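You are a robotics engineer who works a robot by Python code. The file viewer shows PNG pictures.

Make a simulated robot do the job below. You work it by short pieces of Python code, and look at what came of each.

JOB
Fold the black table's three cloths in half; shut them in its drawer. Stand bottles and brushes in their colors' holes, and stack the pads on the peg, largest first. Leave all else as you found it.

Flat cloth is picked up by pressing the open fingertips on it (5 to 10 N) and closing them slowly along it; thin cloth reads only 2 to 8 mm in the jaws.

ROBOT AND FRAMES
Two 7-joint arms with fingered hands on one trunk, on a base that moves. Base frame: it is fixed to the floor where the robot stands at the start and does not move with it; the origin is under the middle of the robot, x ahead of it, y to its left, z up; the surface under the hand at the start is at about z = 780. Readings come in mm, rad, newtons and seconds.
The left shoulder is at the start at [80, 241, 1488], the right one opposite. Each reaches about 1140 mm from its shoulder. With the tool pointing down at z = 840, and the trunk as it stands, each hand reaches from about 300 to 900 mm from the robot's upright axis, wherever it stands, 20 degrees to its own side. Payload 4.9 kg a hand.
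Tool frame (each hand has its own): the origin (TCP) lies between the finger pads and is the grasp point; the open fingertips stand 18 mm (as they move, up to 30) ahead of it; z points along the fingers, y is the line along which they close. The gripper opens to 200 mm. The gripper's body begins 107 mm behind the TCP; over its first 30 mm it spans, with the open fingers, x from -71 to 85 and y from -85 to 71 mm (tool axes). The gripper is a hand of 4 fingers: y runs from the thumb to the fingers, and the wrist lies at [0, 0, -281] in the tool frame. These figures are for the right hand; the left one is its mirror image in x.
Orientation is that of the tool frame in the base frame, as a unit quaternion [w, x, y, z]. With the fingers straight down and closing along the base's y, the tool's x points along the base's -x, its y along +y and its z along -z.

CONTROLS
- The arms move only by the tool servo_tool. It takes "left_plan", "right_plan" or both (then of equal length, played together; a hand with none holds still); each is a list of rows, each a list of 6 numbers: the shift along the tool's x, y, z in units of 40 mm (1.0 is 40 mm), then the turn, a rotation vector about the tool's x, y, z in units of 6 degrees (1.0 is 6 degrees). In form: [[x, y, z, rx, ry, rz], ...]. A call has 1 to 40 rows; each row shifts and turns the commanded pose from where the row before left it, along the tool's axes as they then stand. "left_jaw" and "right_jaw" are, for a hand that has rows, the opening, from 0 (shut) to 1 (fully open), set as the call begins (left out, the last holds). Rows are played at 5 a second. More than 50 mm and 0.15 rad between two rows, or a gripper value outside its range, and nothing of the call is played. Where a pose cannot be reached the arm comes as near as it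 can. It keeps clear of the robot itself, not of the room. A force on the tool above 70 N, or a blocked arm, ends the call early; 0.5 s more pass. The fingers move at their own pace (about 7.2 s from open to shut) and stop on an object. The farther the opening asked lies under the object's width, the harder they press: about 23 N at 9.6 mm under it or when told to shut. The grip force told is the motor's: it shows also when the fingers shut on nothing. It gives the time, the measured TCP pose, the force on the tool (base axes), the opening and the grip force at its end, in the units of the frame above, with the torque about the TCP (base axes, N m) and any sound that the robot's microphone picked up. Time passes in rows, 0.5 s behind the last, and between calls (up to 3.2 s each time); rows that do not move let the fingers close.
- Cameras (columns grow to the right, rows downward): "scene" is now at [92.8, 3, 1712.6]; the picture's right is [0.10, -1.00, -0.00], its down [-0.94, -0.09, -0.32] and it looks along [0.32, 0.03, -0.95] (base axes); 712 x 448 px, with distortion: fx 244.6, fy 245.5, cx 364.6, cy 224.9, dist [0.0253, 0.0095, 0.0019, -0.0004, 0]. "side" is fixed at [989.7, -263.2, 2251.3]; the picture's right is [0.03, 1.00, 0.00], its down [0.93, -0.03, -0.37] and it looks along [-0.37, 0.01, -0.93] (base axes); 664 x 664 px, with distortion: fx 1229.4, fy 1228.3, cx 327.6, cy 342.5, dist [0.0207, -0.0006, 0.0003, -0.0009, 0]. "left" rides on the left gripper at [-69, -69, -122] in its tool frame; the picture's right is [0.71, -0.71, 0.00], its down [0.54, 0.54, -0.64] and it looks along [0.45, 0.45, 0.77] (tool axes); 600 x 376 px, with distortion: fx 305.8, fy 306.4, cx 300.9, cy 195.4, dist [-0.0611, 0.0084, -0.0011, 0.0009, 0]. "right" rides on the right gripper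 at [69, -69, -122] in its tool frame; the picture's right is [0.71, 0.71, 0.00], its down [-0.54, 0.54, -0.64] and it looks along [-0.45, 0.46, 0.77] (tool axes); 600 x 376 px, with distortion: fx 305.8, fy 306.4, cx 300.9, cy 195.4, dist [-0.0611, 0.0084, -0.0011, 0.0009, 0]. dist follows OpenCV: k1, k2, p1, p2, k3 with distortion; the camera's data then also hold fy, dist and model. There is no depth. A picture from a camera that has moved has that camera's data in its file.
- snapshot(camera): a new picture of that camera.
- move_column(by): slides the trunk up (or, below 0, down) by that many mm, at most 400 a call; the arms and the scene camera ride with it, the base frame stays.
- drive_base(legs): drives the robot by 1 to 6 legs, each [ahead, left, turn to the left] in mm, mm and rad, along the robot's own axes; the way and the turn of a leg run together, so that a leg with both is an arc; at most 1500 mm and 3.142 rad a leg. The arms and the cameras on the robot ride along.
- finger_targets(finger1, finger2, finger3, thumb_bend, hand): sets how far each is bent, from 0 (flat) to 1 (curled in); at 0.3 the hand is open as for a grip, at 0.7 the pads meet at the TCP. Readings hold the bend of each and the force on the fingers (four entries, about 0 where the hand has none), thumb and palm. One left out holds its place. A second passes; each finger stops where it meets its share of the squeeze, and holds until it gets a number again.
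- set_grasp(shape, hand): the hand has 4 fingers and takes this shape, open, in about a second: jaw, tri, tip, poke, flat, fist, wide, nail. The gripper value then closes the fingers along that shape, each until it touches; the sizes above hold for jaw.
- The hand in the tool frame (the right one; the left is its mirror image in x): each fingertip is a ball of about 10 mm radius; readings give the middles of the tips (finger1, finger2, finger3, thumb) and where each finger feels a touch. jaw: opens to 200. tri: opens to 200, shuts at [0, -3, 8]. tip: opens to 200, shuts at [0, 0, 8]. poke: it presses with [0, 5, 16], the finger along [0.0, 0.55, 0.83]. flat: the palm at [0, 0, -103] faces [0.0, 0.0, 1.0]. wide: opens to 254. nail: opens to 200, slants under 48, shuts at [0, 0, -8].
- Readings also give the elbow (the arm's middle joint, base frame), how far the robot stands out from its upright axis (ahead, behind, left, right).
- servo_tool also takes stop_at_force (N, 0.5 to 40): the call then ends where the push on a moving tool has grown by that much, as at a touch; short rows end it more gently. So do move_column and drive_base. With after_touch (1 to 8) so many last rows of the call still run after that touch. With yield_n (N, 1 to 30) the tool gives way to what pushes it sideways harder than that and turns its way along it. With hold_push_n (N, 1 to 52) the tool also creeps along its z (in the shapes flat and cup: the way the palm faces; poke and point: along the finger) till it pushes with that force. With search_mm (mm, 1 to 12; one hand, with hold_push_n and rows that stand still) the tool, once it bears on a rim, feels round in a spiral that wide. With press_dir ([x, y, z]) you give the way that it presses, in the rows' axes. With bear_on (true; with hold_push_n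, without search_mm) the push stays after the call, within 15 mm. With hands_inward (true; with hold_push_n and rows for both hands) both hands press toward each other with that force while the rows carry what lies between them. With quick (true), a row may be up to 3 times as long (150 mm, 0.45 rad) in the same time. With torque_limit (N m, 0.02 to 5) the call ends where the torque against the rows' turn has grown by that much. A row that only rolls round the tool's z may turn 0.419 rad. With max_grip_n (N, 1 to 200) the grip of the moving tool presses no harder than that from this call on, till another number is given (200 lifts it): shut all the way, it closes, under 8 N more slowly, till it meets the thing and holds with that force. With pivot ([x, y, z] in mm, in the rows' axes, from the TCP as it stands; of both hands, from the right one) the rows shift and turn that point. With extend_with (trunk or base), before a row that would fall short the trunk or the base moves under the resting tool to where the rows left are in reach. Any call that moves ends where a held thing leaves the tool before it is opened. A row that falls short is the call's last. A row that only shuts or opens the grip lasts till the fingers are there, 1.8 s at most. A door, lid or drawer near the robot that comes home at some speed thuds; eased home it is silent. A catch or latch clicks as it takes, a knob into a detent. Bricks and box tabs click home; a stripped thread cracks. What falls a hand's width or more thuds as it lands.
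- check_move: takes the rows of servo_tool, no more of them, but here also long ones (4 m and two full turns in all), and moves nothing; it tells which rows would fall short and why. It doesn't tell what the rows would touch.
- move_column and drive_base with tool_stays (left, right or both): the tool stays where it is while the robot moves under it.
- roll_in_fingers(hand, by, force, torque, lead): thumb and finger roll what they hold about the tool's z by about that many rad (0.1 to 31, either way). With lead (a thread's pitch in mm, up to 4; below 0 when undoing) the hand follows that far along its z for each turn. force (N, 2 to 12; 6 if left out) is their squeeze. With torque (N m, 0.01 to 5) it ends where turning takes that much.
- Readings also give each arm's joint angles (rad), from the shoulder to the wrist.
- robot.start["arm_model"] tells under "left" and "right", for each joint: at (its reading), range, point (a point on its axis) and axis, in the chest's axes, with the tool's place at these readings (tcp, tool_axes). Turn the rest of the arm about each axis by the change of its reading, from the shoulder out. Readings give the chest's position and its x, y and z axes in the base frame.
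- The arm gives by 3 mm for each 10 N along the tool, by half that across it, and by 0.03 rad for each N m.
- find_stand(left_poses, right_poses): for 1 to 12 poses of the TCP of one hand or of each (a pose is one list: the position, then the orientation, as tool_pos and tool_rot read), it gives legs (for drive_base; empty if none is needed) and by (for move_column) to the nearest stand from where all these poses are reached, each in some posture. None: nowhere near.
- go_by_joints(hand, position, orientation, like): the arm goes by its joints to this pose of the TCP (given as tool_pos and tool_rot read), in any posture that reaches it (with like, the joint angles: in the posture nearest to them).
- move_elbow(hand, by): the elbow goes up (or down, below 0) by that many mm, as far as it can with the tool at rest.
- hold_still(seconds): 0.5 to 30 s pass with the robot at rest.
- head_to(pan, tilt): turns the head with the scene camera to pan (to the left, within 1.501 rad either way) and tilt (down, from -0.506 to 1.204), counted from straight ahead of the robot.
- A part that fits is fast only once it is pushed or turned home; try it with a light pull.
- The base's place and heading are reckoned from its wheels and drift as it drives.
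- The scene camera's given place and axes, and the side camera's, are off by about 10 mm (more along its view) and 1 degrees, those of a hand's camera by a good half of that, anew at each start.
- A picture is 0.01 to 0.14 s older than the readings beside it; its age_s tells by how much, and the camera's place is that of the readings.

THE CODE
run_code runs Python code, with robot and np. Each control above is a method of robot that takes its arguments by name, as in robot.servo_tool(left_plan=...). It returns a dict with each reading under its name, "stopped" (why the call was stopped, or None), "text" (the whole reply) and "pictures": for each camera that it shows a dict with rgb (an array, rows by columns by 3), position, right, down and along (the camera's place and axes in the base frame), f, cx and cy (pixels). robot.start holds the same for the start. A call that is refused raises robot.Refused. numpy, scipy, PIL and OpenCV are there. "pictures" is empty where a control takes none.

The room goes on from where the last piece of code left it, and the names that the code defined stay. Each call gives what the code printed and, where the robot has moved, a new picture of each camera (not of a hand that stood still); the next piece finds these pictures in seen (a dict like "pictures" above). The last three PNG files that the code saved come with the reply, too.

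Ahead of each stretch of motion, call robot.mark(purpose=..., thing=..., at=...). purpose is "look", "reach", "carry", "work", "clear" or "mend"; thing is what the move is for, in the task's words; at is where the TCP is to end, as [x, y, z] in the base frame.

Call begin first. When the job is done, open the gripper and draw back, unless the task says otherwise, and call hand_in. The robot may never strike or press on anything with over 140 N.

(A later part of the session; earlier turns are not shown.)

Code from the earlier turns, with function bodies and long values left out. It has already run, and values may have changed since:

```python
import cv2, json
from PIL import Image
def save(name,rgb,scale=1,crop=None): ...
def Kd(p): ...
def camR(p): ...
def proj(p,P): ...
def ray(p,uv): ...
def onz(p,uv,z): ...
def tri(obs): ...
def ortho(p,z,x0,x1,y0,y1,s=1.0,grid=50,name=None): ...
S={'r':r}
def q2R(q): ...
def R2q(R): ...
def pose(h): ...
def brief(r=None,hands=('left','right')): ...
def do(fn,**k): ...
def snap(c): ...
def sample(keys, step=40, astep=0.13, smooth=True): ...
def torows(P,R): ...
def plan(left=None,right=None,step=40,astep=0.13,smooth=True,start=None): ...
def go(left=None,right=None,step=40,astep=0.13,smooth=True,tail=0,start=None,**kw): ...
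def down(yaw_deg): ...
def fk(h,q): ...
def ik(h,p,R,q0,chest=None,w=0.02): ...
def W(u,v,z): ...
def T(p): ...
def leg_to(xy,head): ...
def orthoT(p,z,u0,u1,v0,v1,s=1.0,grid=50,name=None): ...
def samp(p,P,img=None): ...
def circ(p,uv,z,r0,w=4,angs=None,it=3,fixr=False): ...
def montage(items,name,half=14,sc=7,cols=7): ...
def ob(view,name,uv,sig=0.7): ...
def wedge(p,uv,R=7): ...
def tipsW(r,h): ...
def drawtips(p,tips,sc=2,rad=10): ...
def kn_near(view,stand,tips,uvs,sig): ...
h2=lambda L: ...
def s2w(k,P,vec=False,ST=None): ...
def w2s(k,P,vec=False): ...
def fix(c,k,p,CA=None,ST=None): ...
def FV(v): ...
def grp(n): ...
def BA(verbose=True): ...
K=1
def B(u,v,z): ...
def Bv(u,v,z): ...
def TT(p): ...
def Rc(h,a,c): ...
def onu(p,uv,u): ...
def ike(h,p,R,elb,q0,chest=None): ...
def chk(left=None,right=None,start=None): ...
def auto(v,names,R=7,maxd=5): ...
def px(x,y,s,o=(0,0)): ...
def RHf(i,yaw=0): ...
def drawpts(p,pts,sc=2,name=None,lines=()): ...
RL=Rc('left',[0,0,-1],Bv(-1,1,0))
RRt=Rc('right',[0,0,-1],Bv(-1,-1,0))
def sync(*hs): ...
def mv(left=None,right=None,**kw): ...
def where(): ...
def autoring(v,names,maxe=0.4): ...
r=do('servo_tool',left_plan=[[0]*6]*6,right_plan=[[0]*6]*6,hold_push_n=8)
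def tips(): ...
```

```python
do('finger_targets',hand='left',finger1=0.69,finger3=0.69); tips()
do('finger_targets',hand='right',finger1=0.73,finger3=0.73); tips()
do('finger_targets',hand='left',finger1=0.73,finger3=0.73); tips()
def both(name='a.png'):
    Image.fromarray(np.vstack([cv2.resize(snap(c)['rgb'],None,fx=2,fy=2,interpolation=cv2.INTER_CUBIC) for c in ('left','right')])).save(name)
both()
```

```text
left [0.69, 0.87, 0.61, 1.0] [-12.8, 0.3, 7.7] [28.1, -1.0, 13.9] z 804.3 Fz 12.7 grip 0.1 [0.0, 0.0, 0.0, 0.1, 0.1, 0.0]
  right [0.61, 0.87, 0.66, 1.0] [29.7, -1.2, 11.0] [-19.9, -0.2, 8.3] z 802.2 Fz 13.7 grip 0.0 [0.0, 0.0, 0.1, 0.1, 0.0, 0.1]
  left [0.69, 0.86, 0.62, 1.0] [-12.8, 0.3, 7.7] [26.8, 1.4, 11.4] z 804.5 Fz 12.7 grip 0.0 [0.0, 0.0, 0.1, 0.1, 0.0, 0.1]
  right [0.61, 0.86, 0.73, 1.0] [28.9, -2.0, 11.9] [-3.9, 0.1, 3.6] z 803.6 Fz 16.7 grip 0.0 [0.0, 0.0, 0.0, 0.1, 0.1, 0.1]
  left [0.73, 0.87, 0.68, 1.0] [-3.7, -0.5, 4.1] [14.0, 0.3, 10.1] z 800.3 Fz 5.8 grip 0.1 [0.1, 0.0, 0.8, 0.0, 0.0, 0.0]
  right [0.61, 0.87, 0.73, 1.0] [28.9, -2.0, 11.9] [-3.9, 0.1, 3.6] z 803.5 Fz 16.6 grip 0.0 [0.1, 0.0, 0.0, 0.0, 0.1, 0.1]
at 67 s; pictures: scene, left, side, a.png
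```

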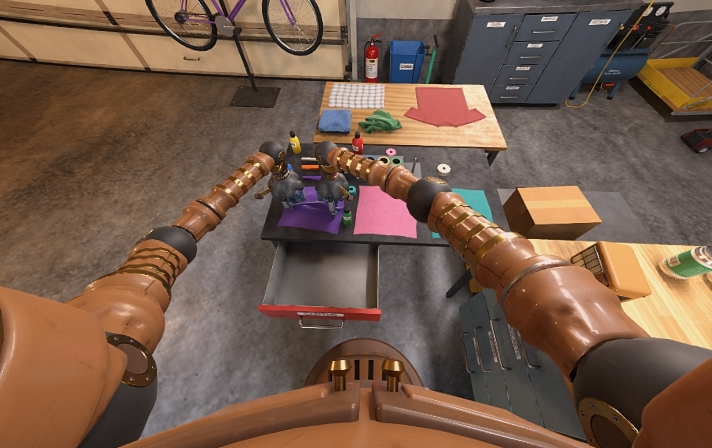

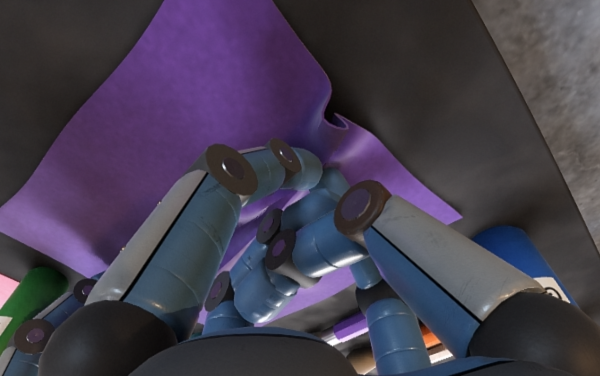

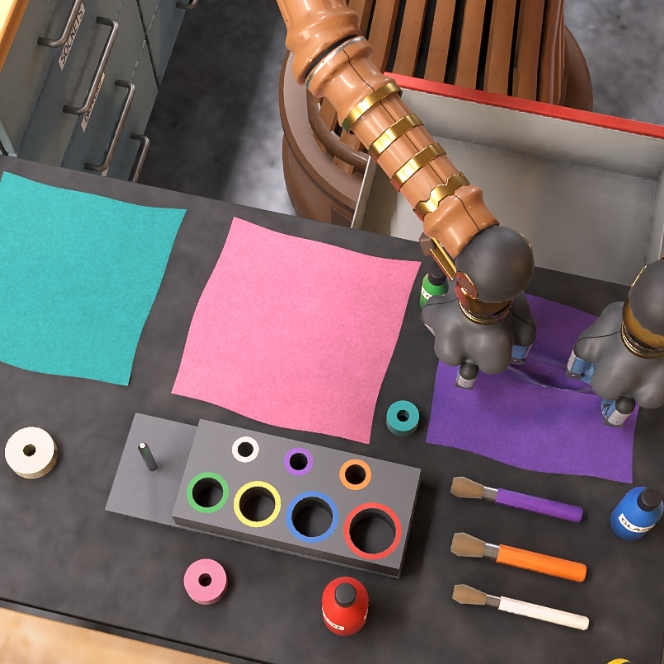

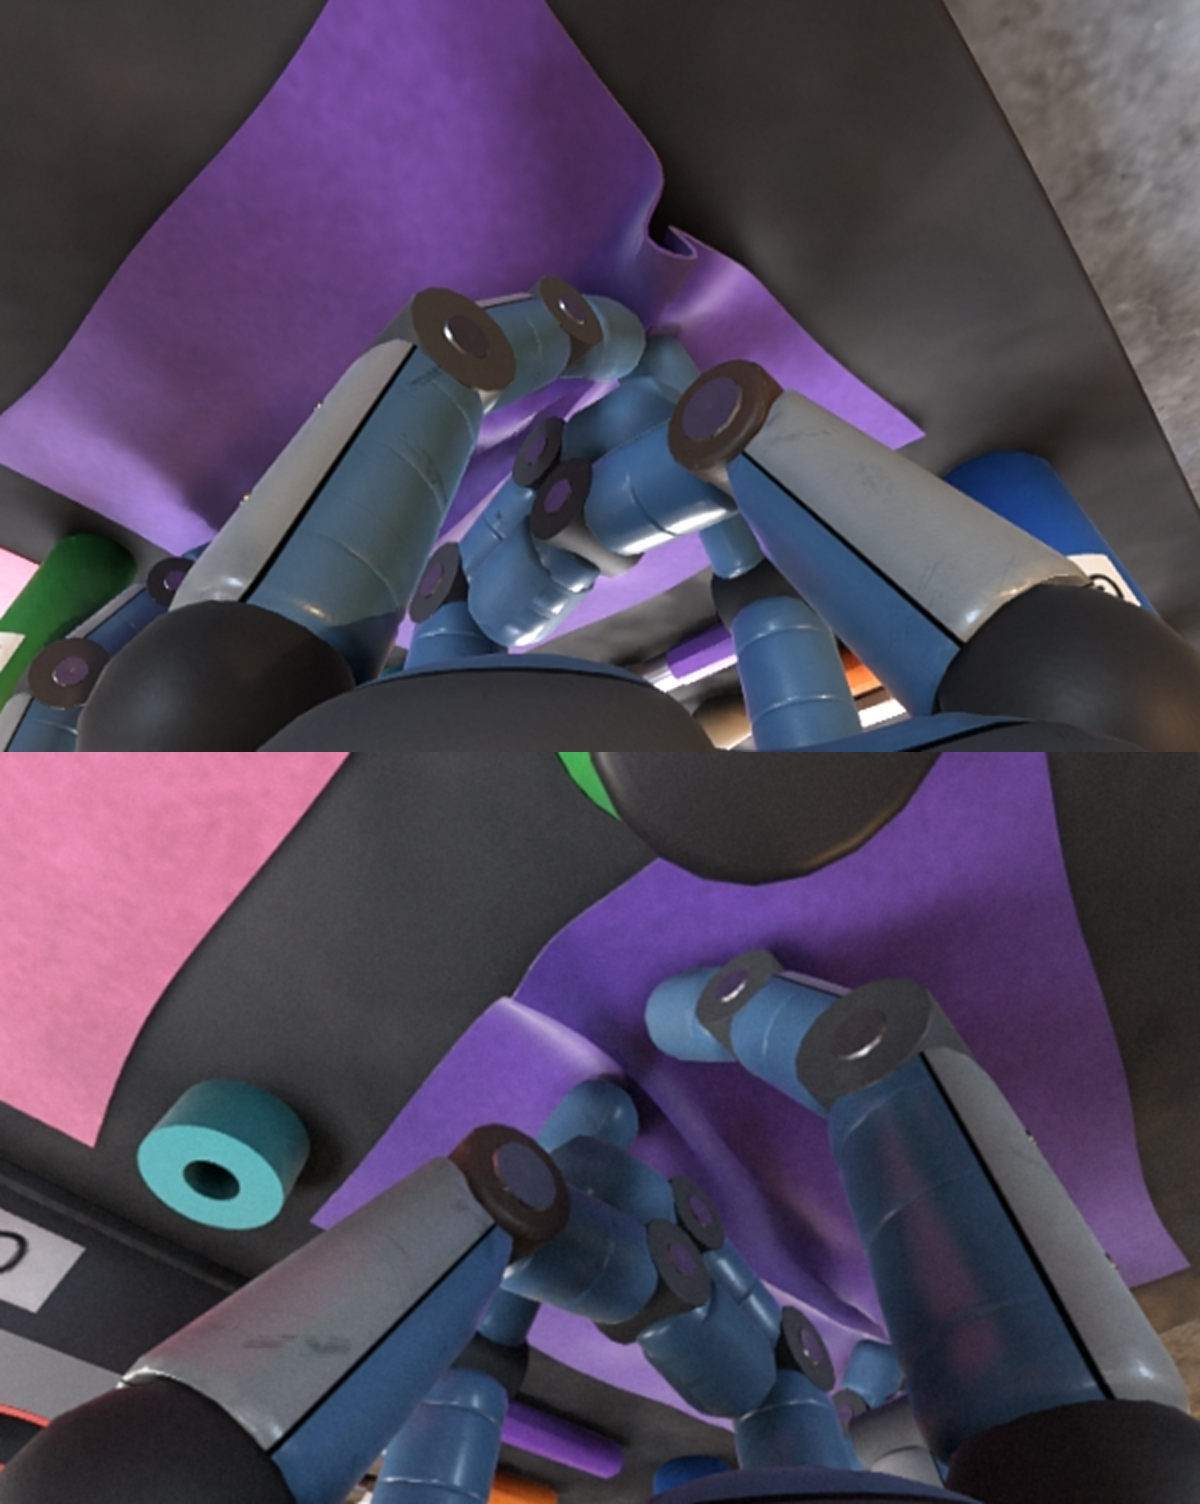

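```python
robot.mark(purpose="mend",thing="purple cloth",at=B(419,232,801).tolist())
do('finger_targets',hand='right',finger1=0.68,finger3=0.65); tips()
up=lambda mm:[0,0,-mm/40,0,0,0]
do('servo_tool',left_plan=[up(1.25)]*2,right_plan=[up(1.75)]*2); tips()
do('finger_targets',hand='left',finger1=0.65,finger3=0.66); tips()
both()
```

```text
left [0.72, 0.86, 0.68, 1.0] [-5.2, -0.2, 3.7] [13.0, -1.2, 9.5] z 800.6 Fz 6.0 grip 0.6 [0.0, 0.0, 0.9, 0.0, 0.0, 0.2]
  right [0.61, 0.87, 0.65, 1.0] [28.8, -1.6, 13.0] [-21.4, -0.1, 7.6] z 803.7 Fz 18.5 grip 0.1 [0.1, 0.0, 0.0, 0.0, 0.0, 0.0]
  left [0.72, 0.86, 0.69, 1.0] [-4.9, 0.2, 4.7] [12.1, -1.7, 9.5] z 800.8 Fz 3.5 grip 0.0 [0.0, 0.0, 0.0, 0.0, 0.1, 0.0]
  right [0.65, 0.86, 0.65, 1.0] [19.8, 0.0, 10.6] [-21.4, -0.1, 7.6] z 801.5 Fz 3.1 grip 0.0 [0.0, 0.0, 0.0, 0.0, 0.0, 0.0]
  left [0.65, 0.86, 0.67, 1.0] [-21.7, -0.7, 7.9] [18.9, 0.4, 8.4] z 799.8 Fz 0.7 grip 0.1 [0.0, 0.1, 0.0, 0.0, 0.0, 0.0]
  right [0.68, 0.87, 0.65, 1.0] [15.5, -0.9, 7.8] [-21.4, -0.1, 7.6] z 799.9 Fz 1.3 grip 0.1 [0.0, 0.1, 0.1, 0.1, 0.0, 0.1]
at 70 s; pictures: scene, right, left, side, a.png
```

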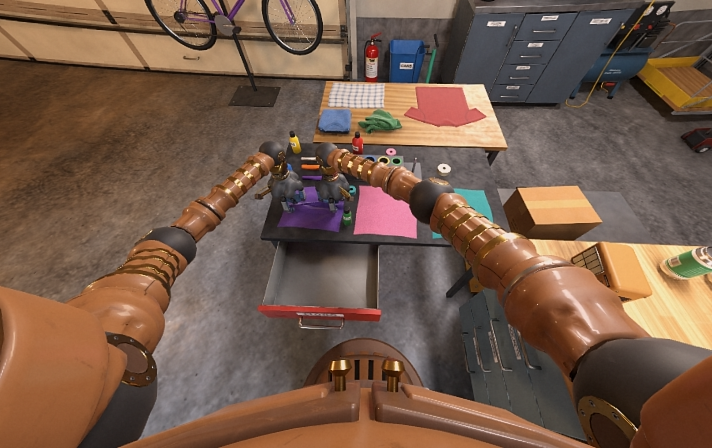

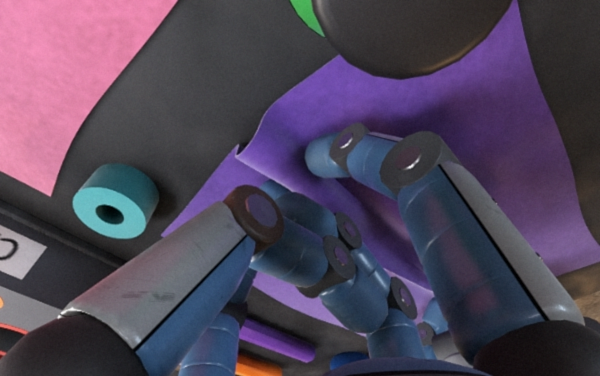

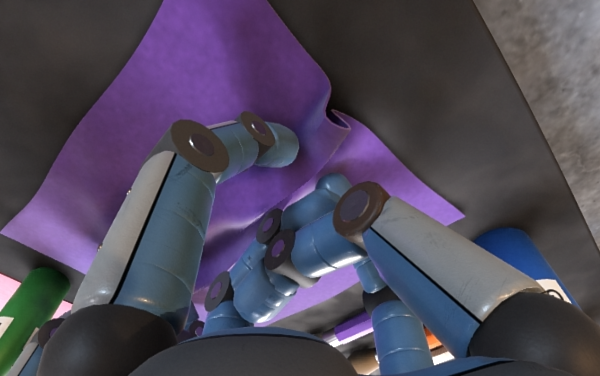

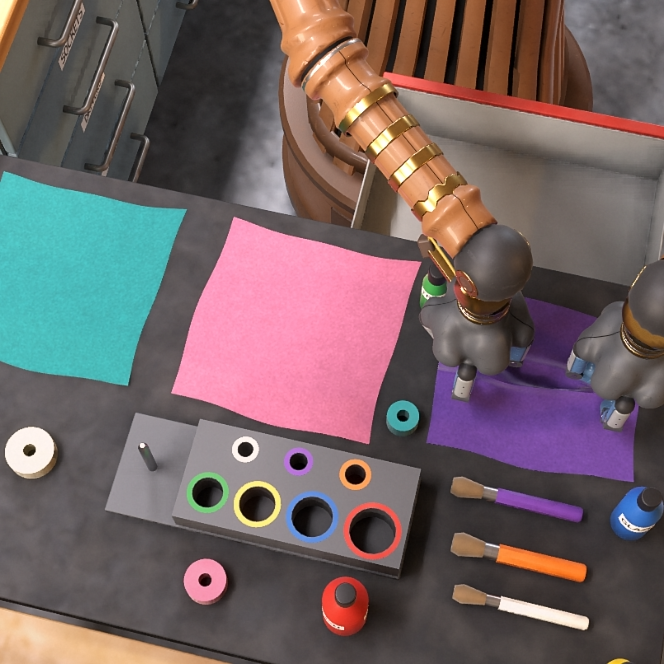

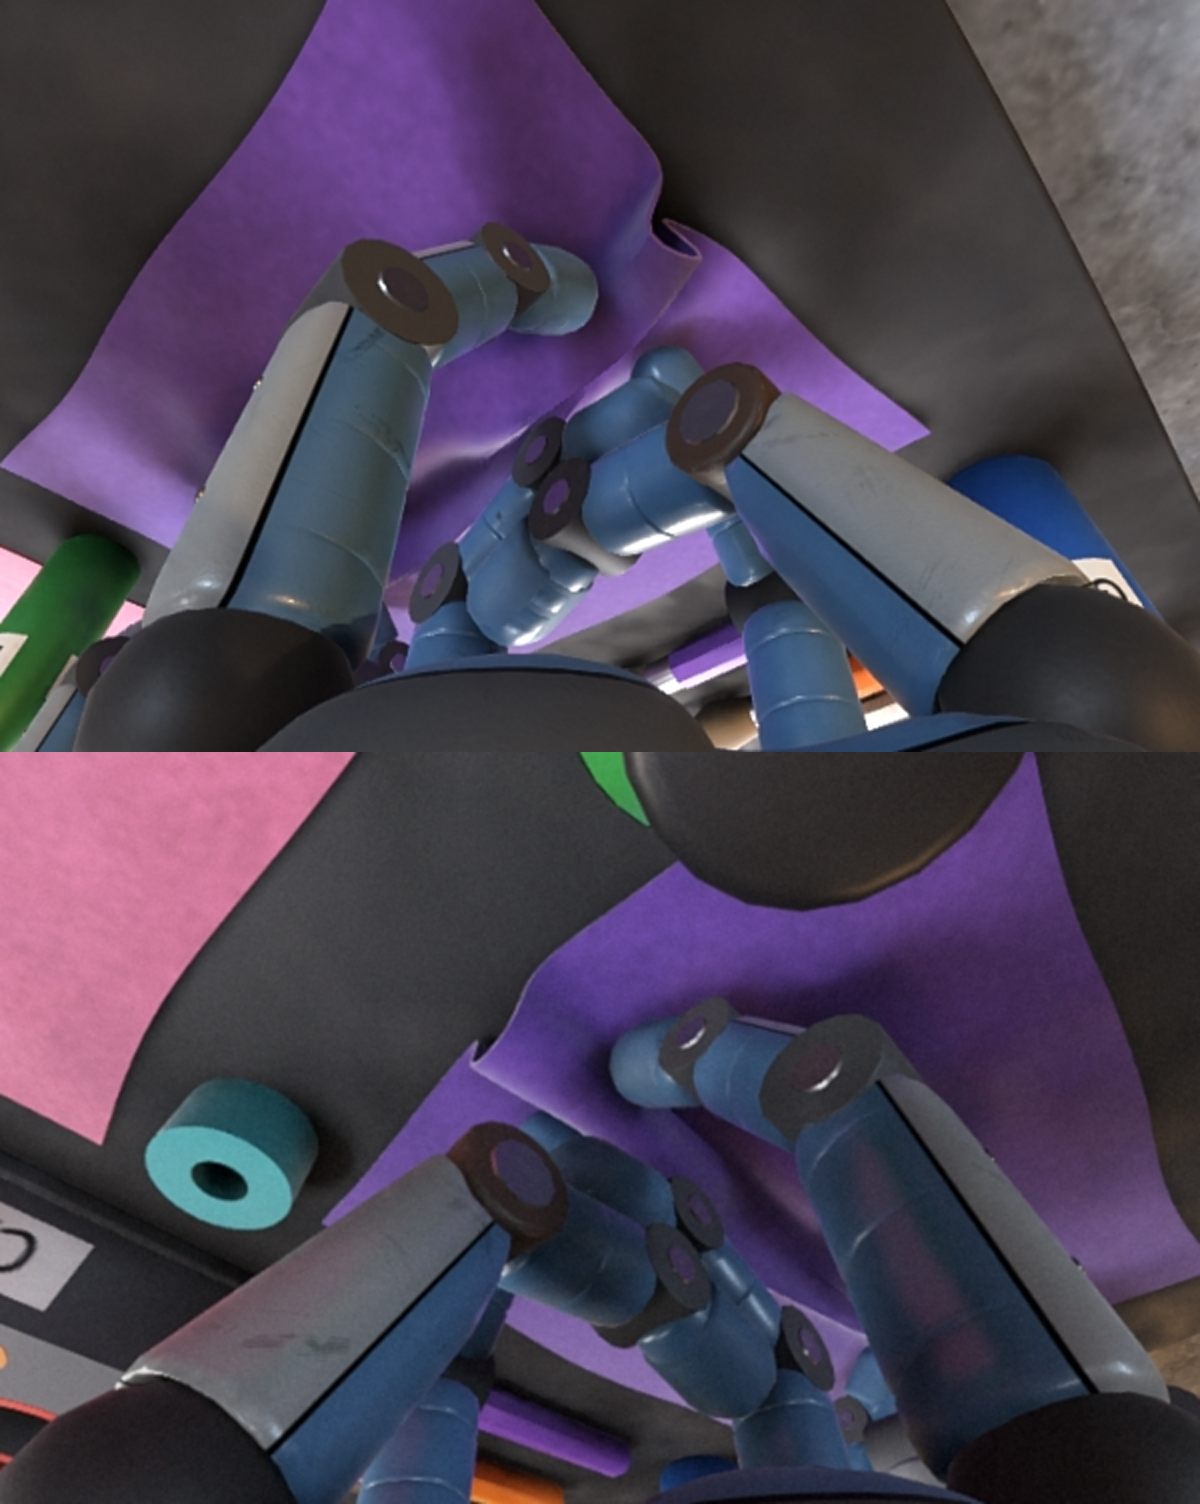

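```python
robot.mark(purpose="work",thing="purple cloth",at=B(419,232,835).tolist())
do('finger_targets',hand='left',finger1=0.725,finger3=0.725); tips()
do('finger_targets',hand='right',finger1=0.725,finger3=0.725); tips()
sync()
mv(left=[(B(419,231,835),RL)],right=[(B(420,50,835),RRt)],step=10); tips(); where()
both()
```

```text
left [0.69, 0.86, 0.71, 1.0] [-12.1, -0.5, 9.6] [7.5, 0.3, 6.6] z 800.6 Fz 3.4 grip 1.0 [1.8, 0.0, 0.0, 0.0, 0.1, 0.1]
  right [0.68, 0.86, 0.65, 1.0] [15.5, -0.9, 7.8] [-21.4, -0.1, 7.6] z 799.9 Fz 1.5 grip 0.0 [0.0, 0.1, 0.1, 0.0, 0.0, 0.0]
  left [0.69, 0.87, 0.7, 1.0] [-10.5, -0.2, 8.2] [8.1, 0.8, 6.7] z 801.0 Fz 4.6 grip 1.4 [2.0, 0.0, 0.0, 0.1, 0.0, 0.0]
  right [0.71, 0.87, 0.68, 1.0] [6.9, 0.3, 6.2] [-12.8, 0.6, 9.0] z 800.6 Fz 2.9 grip 0.1 [0.0, 0.0, 0.0, 0.0, 0.0, 0.0]
  left [0.69, 0.87, 0.7, 1.0] [-9.3, 0.4, 10.0] [10.2, -0.1, 7.8] z 834.5 Fz 0.0 grip 0.1 [0.0, 0.1, 0.0, 0.0, 0.1, 0.1]
  right [0.71, 0.86, 0.69, 1.0] [6.9, 0.3, 6.2] [-12.7, 0.3, 8.3] z 834.4 Fz 0.4 grip 0.1 [0.0, 0.0, 0.0, 0.1, 0.1, 0.0]
t 74.6 stopped: None chest z 1409.7
  left at [420.  231.4 834.5] cmd [419. 231. 835.] rot err 0.3 F [1.9 0.4 0. ] open 60.0 grip 0.1 ff [0.0, 0.1, 0.0, 0.0, 0.1, 0.1]
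      q [0.792, 0.913, -1.36, 1.318, 0.883, -1.573, -1.15] elbow [  23.9  370.8 1143. ]
  right at [419.2  50.1 834.4] cmd [420.  50. 835.] rot err 0.2 F [-0.5 -0.4  0.4] open 56.3 grip 0.1 ff [0.0, 0.0, 0.0, 0.1, 0.1, 0.0]
      q [-0.079, 1.063, -1.325, 0.88, 1.025, -1.417, -0.609] elbow [ 152.5 -264.8 1201. ]
at 75 s; pictures: scene, right, left, side, a.png
```

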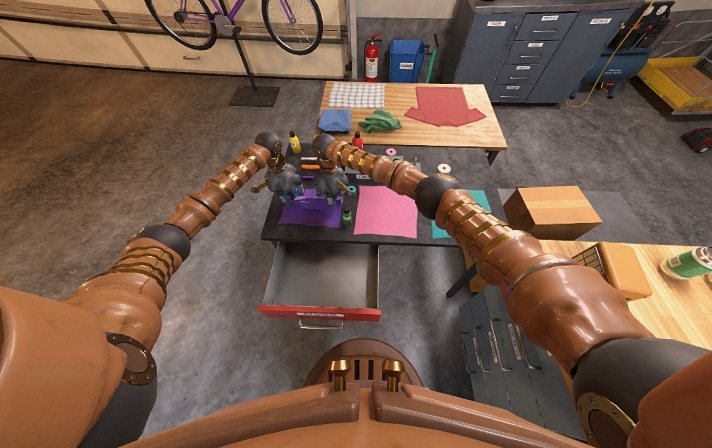

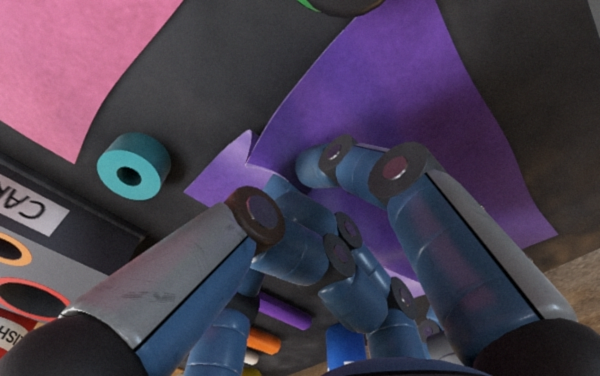

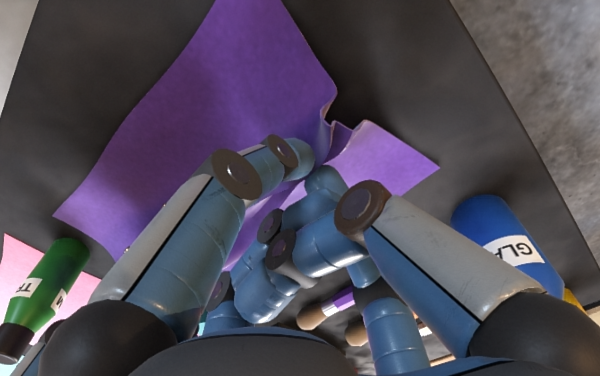

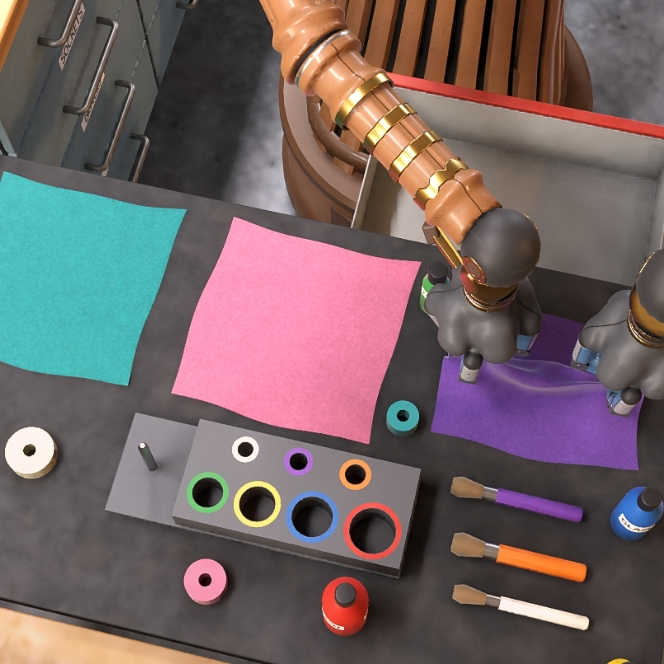

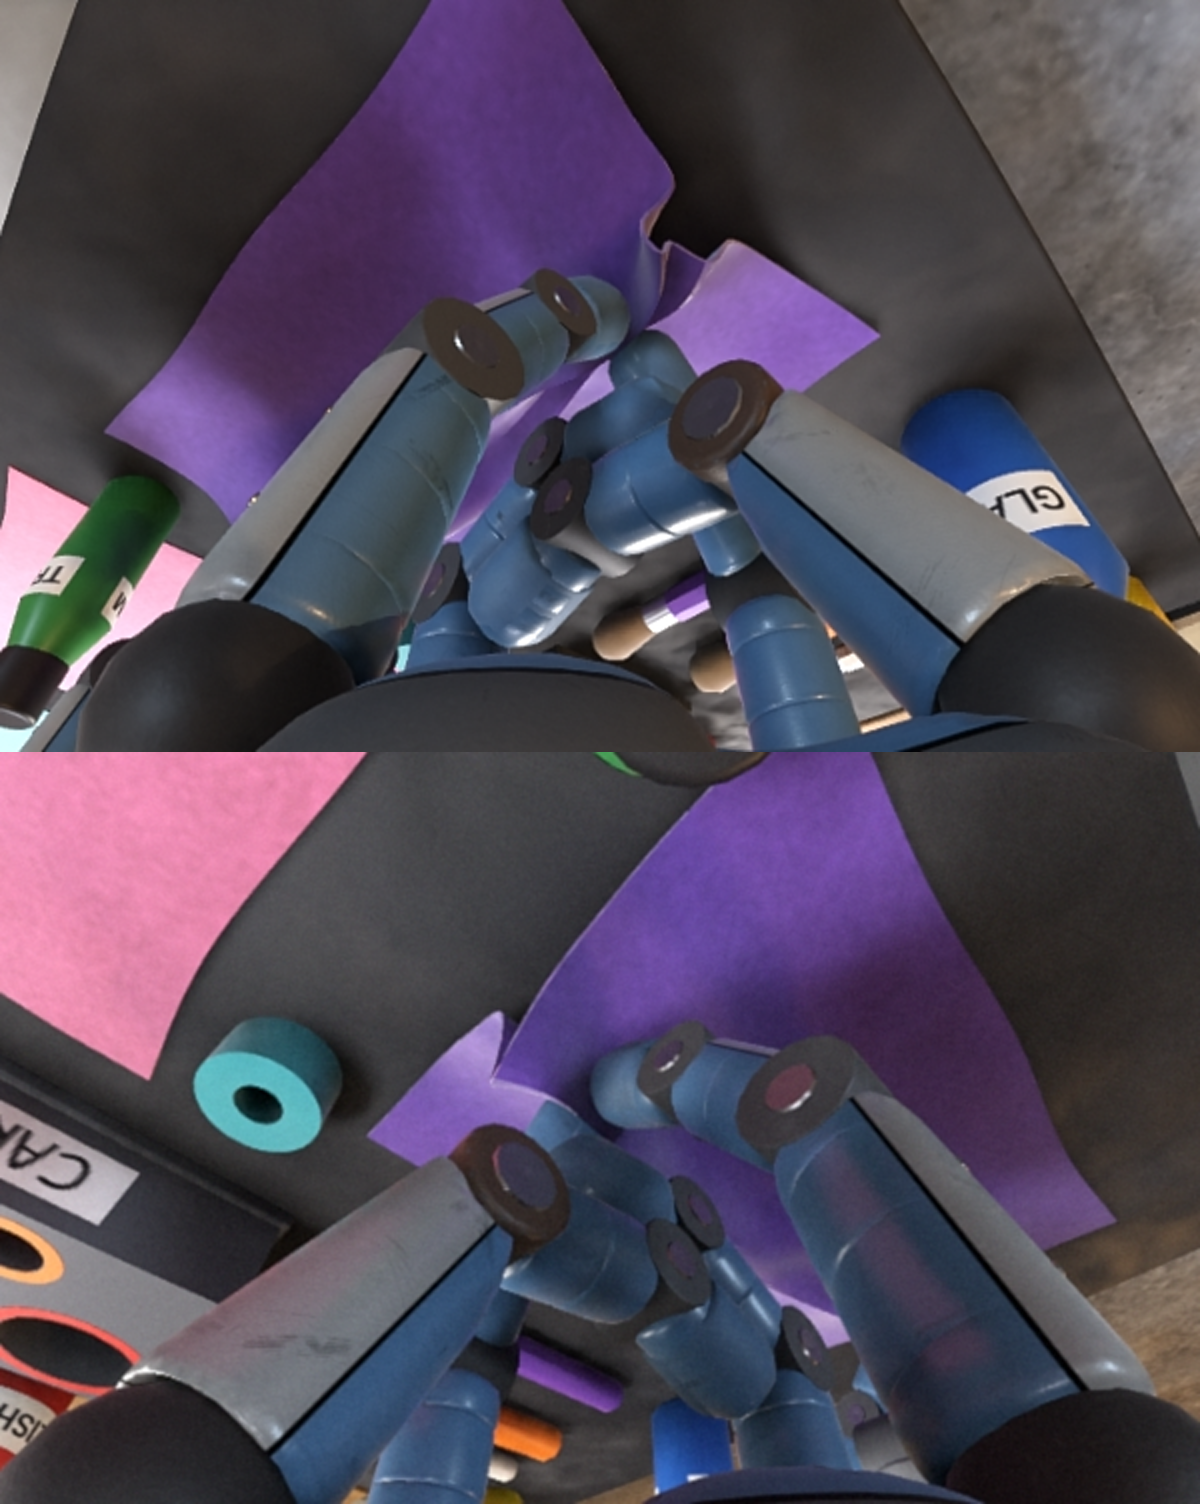

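```python
robot.mark(purpose="carry",thing="purple cloth",at=B(215,157,830).tolist())
wl=[(B(419,236,955),RL),(B(300,232,965),RL),(B(205,175,940),RL)]; wr=[(B(420,55,955),RRt),(B(300,51,965),RRt),(B(205,-6,940),RRt)]
print(chk(left=wl+[(B(210,157,790),RL),(B(95,157,665),RL)],right=wr+[(B(210,-24,790),RRt),(B(95,-24,665),RRt)]).split('\n')[0])
mv(left=wl[:1],right=wr[:1],step=16); where(); tips()
```

```text
every row is in reach
t 77.0 stopped: None chest z 1409.2
  left at [419.9 236.2 953.7] cmd [419. 236. 955.] rot err 0.3 F [ 1.3  1.4 -1.4] open 59.7 grip 0.0 ff [0.0, 0.1, 0.0, 0.1, 0.1, 0.0]
      q [0.815, 1.012, -1.281, 1.477, 0.974, -1.759, -1.084] elbow [  36.4  397.1 1183. ]
  right at [419.8  55.  953.8] cmd [420.  55. 955.] rot err 0.2 F [-0.4 -0.3  0.2] open 56.3 grip 0.1 ff [0.0, 0.1, 0.0, 0.1, 0.0, 0.0]
      q [-0.016, 1.159, -1.281, 1.077, 1.07, -1.607, -0.522] elbow [ 175.7 -288.5 1241. ]
  left [0.69, 0.86, 0.7, 1.0] [-9.3, 0.4, 10.0] [10.2, -0.1, 7.8] z 953.7 Fz -1.4 grip 0.0 [0.0, 0.1, 0.0, 0.1, 0.1, 0.0]
  right [0.71, 0.86, 0.69, 1.0] [6.9, 0.3, 6.2] [-12.7, 0.3, 8.3] z 953.8 Fz 0.2 grip 0.1 [0.0, 0.1, 0.0, 0.1, 0.0, 0.0]
at 77 s; pictures: scene, right, left, side
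```

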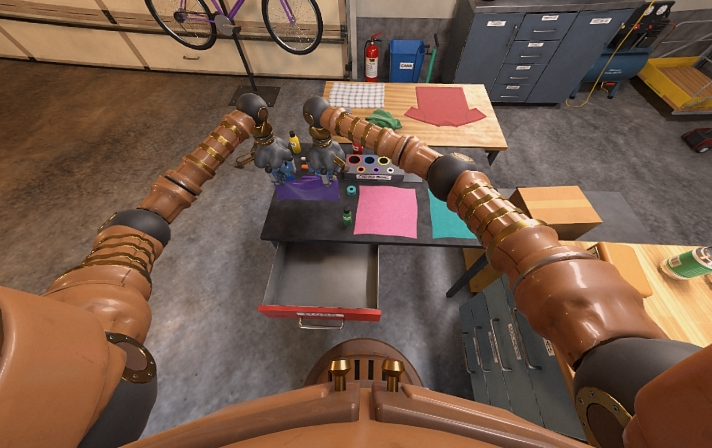

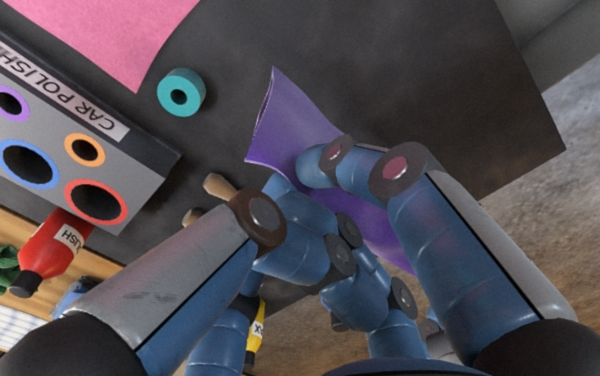

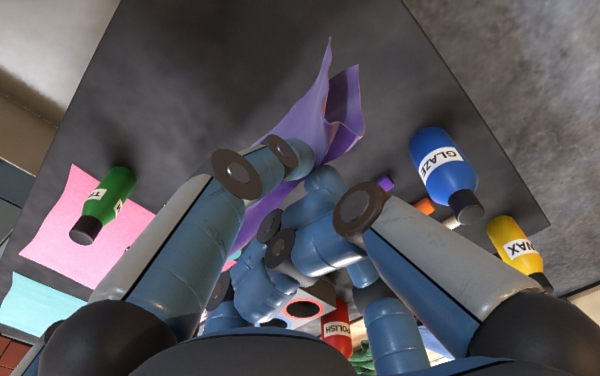

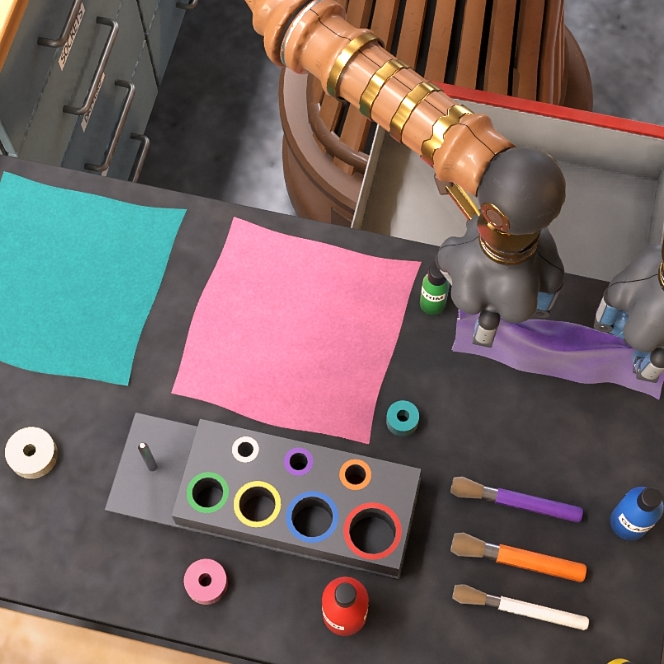

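```python
def pics(*cs): return [fix(c,None if c=='side' else K,snap(c)) for c in cs]
sd_,l_,r_,sc_=pics('side','left','right','scene')
for o in ([(sd_,(452.5,350)),(r_,(273,67))],[(sd_,(659.5,398)),(l_,(359,64))],[(sc_,(276,200.5)),(l_,(330,37))],[(sc_,(341,201)),(r_,(273,67))]):
    X,e=tri(o); print(T(X),e)
save('a.png',sc_['rgb'],10,(255,150,365,230))
save('b.png',sd_['rgb'],5,(430,270,664,420))
```

```text
[422.9  26.1 827.3] [0.5, 0.5]
[432.1 283.  841.1] [0.2, 0.2]
[399.  282.  847.6] [1.7, 1.7]
[423.1  22.3 825.8] [3.5, 3.5]
at 78 s; pictures: a.png, b.png
```

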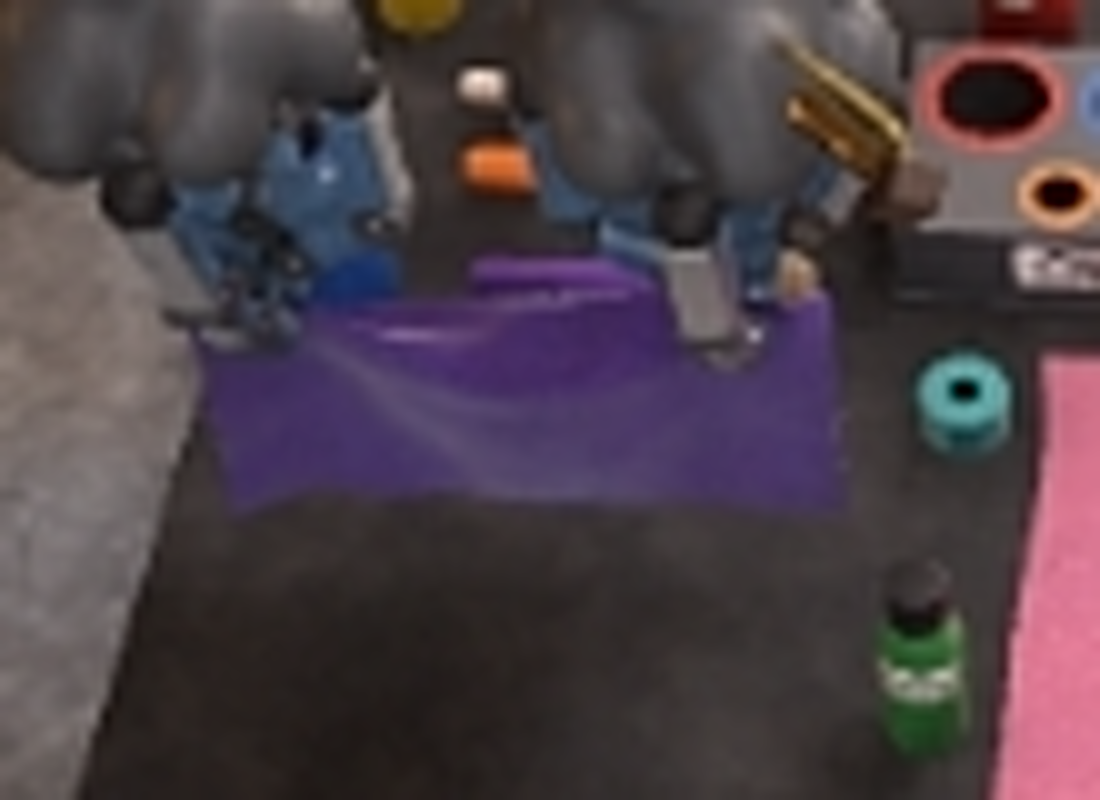

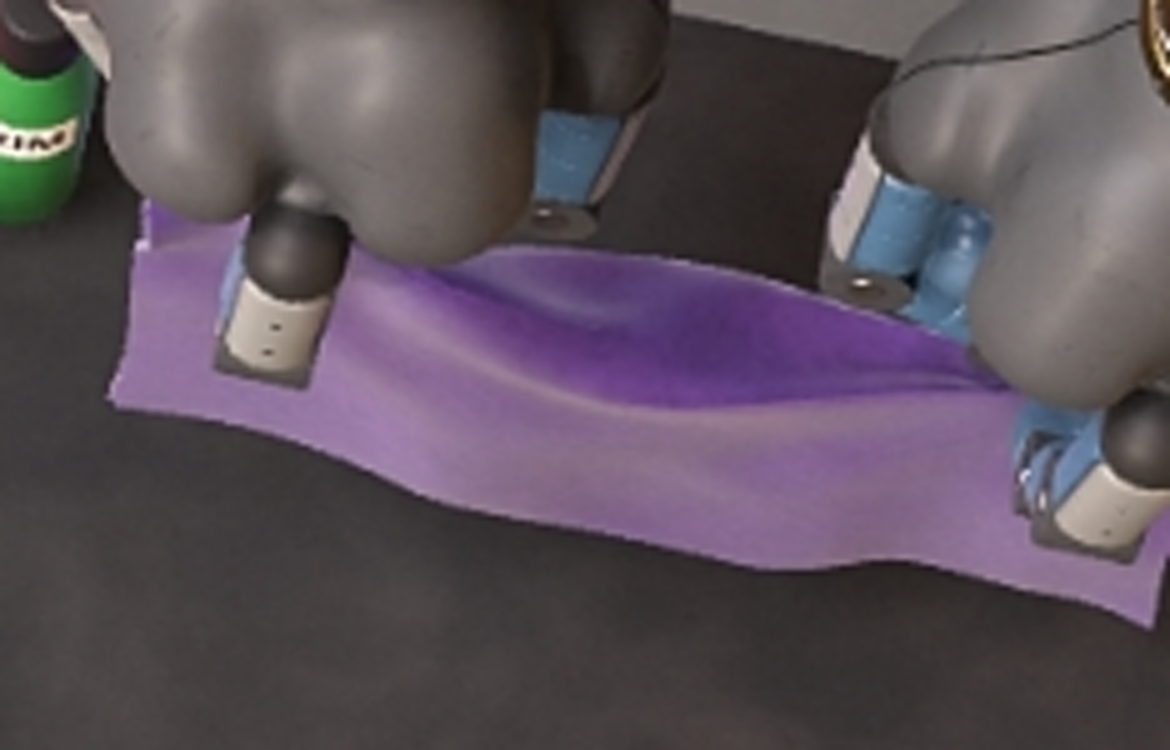

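```python
def pair(pts,d=182):
    return dict(left=[(B(u,v+d/2,z),RL) for u,v,z in pts],right=[(B(u,v-d/2,z),RRt) for u,v,z in pts])
path=[(310,145,955),(222,80,890),(214,58,800),(204,58,765),(103,58,670),(98,58,664)]
print(chk(**pair(path)).split('\n')[0])
robot.mark(purpose="carry",thing="purple cloth",at=B(98,149,664).tolist())
mv(**pair(path),step=[24,24,20,14,13,8]); where(); tips()
```

```text
every row is in reach
t 85.2 stopped: None chest z 1408.6
  left at [ 98.2 149.2 662.9] cmd [ 98. 149. 664.] rot err 0.3 F [1.7 1.4 1.3] open 60.0 grip 0.0 ff [0.0, 0.0, 0.1, 0.0, 0.0, 0.0]
      q [1.459, 0.757, -2.267, 1.868, 0.569, -1.358, -0.766] elbow [-194.1  420.7 1066. ]
  right at [ 97.  -33.6 663.2] cmd [ 98. -33. 664.] rot err 0.4 F [-0.8  0.4  2.1] open 56.3 grip 0.2 ff [0.0, 0.0, 0.0, 0.0, 0.1, 0.0]
      q [0.497, 0.639, -1.913, 1.632, 0.602, -1.424, -0.155] elbow [   8.5 -427.  1042. ]
  left [0.69, 0.86, 0.7, 1.0] [-9.9, -0.4, 8.9] [10.2, -0.1, 7.8] z 662.9 Fz 1.3 grip 0.0 [0.0, 0.0, 0.1, 0.0, 0.0, 0.0]
  right [0.71, 0.86, 0.69, 1.0] [6.9, 0.3, 6.2] [-12.7, 0.3, 8.3] z 663.2 Fz 2.1 grip 0.2 [0.0, 0.0, 0.0, 0.0, 0.1, 0.0]
at 85 s; pictures: scene, right, left, side
```

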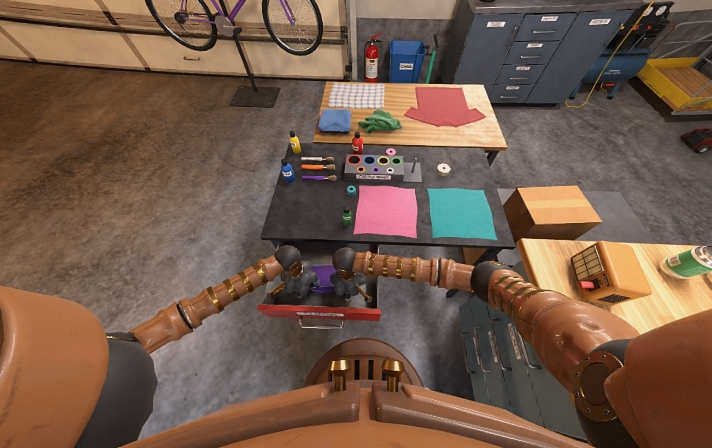

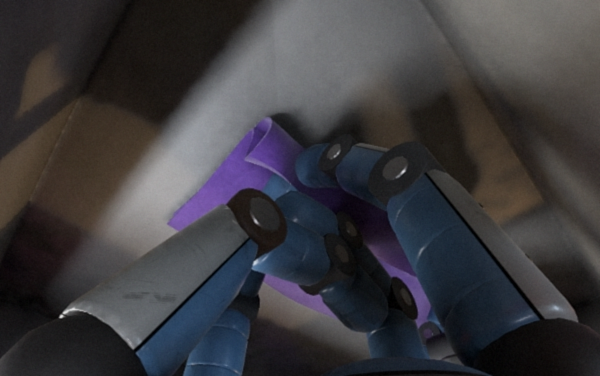

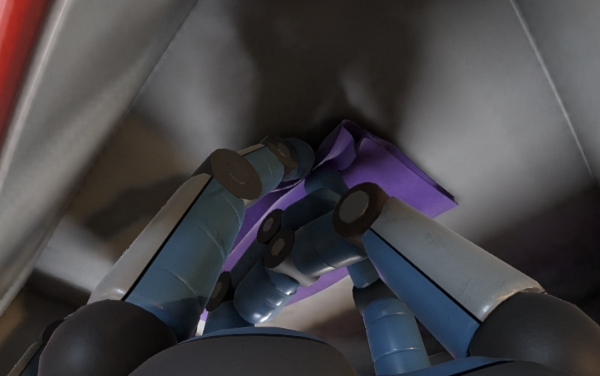

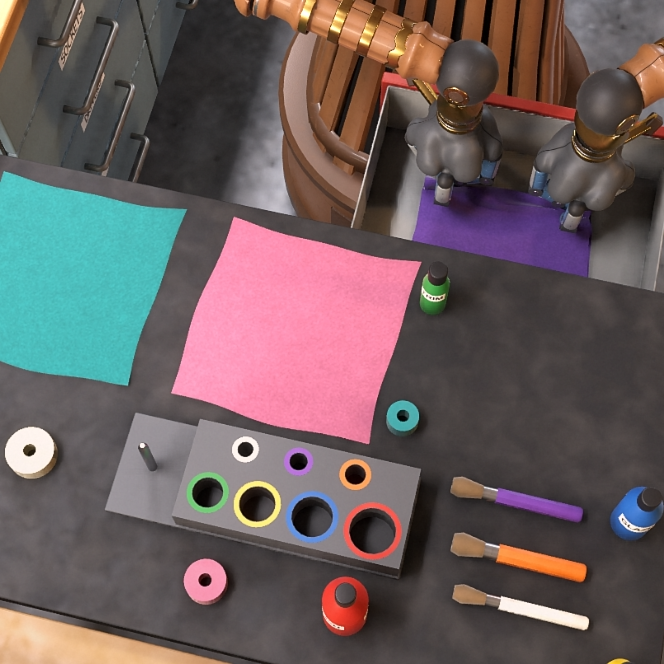

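```python
robot.mark(purpose="clear",thing="purple cloth",at=B(120,149,830).tolist())
do('finger_targets',hand='left',finger1=0.62,finger3=0.69)
do('finger_targets',hand='right',finger1=0.62,finger3=0.69); tips()
mv(**pair([(90,58,665),(90,58,720)]),step=[6,14]); where()
both()
```

```text
left [0.62, 0.87, 0.69, 1.0] [-30.0, 0.1, 8.0] [11.6, -0.1, 7.9] z 662.7 Fz 0.6 grip 0.0 [0.0, 0.1, 0.0, 0.0, 0.0, 0.1]
  right [0.63, 0.86, 0.69, 1.0] [26.2, 0.0, 7.1] [-12.7, 0.3, 8.3] z 663.2 Fz 1.5 grip 0.1 [0.1, 0.0, 0.1, 0.0, 0.1, 0.0]
t 89.9 stopped: None chest z 1409.0
  left at [ 89.9 149.4 719. ] cmd [ 90. 149. 720.] rot err 0.3 F [ 0.8  0.5 -0.5] open 63.8 grip 0.1 ff [0.1, 0.0, 0.0, 0.0, 0.0, 0.0]
      q [1.485, 0.805, -2.25, 2.018, 0.599, -1.459, -0.731] elbow [-200.9  437.5 1080. ]
  right at [ 88.8 -33.6 719.4] cmd [ 90. -33. 720.] rot err 0.4 F [-1.2 -1.2  1.5] open 63.8 grip 0.0 ff [0.0, 0.0, 0.0, 0.0, 0.0, 0.0]
      q [0.522, 0.675, -1.906, 1.777, 0.63, -1.536, -0.105] elbow [  18.  -438.9 1052. ]
at 90 s; pictures: scene, right, left, side, a.png
```

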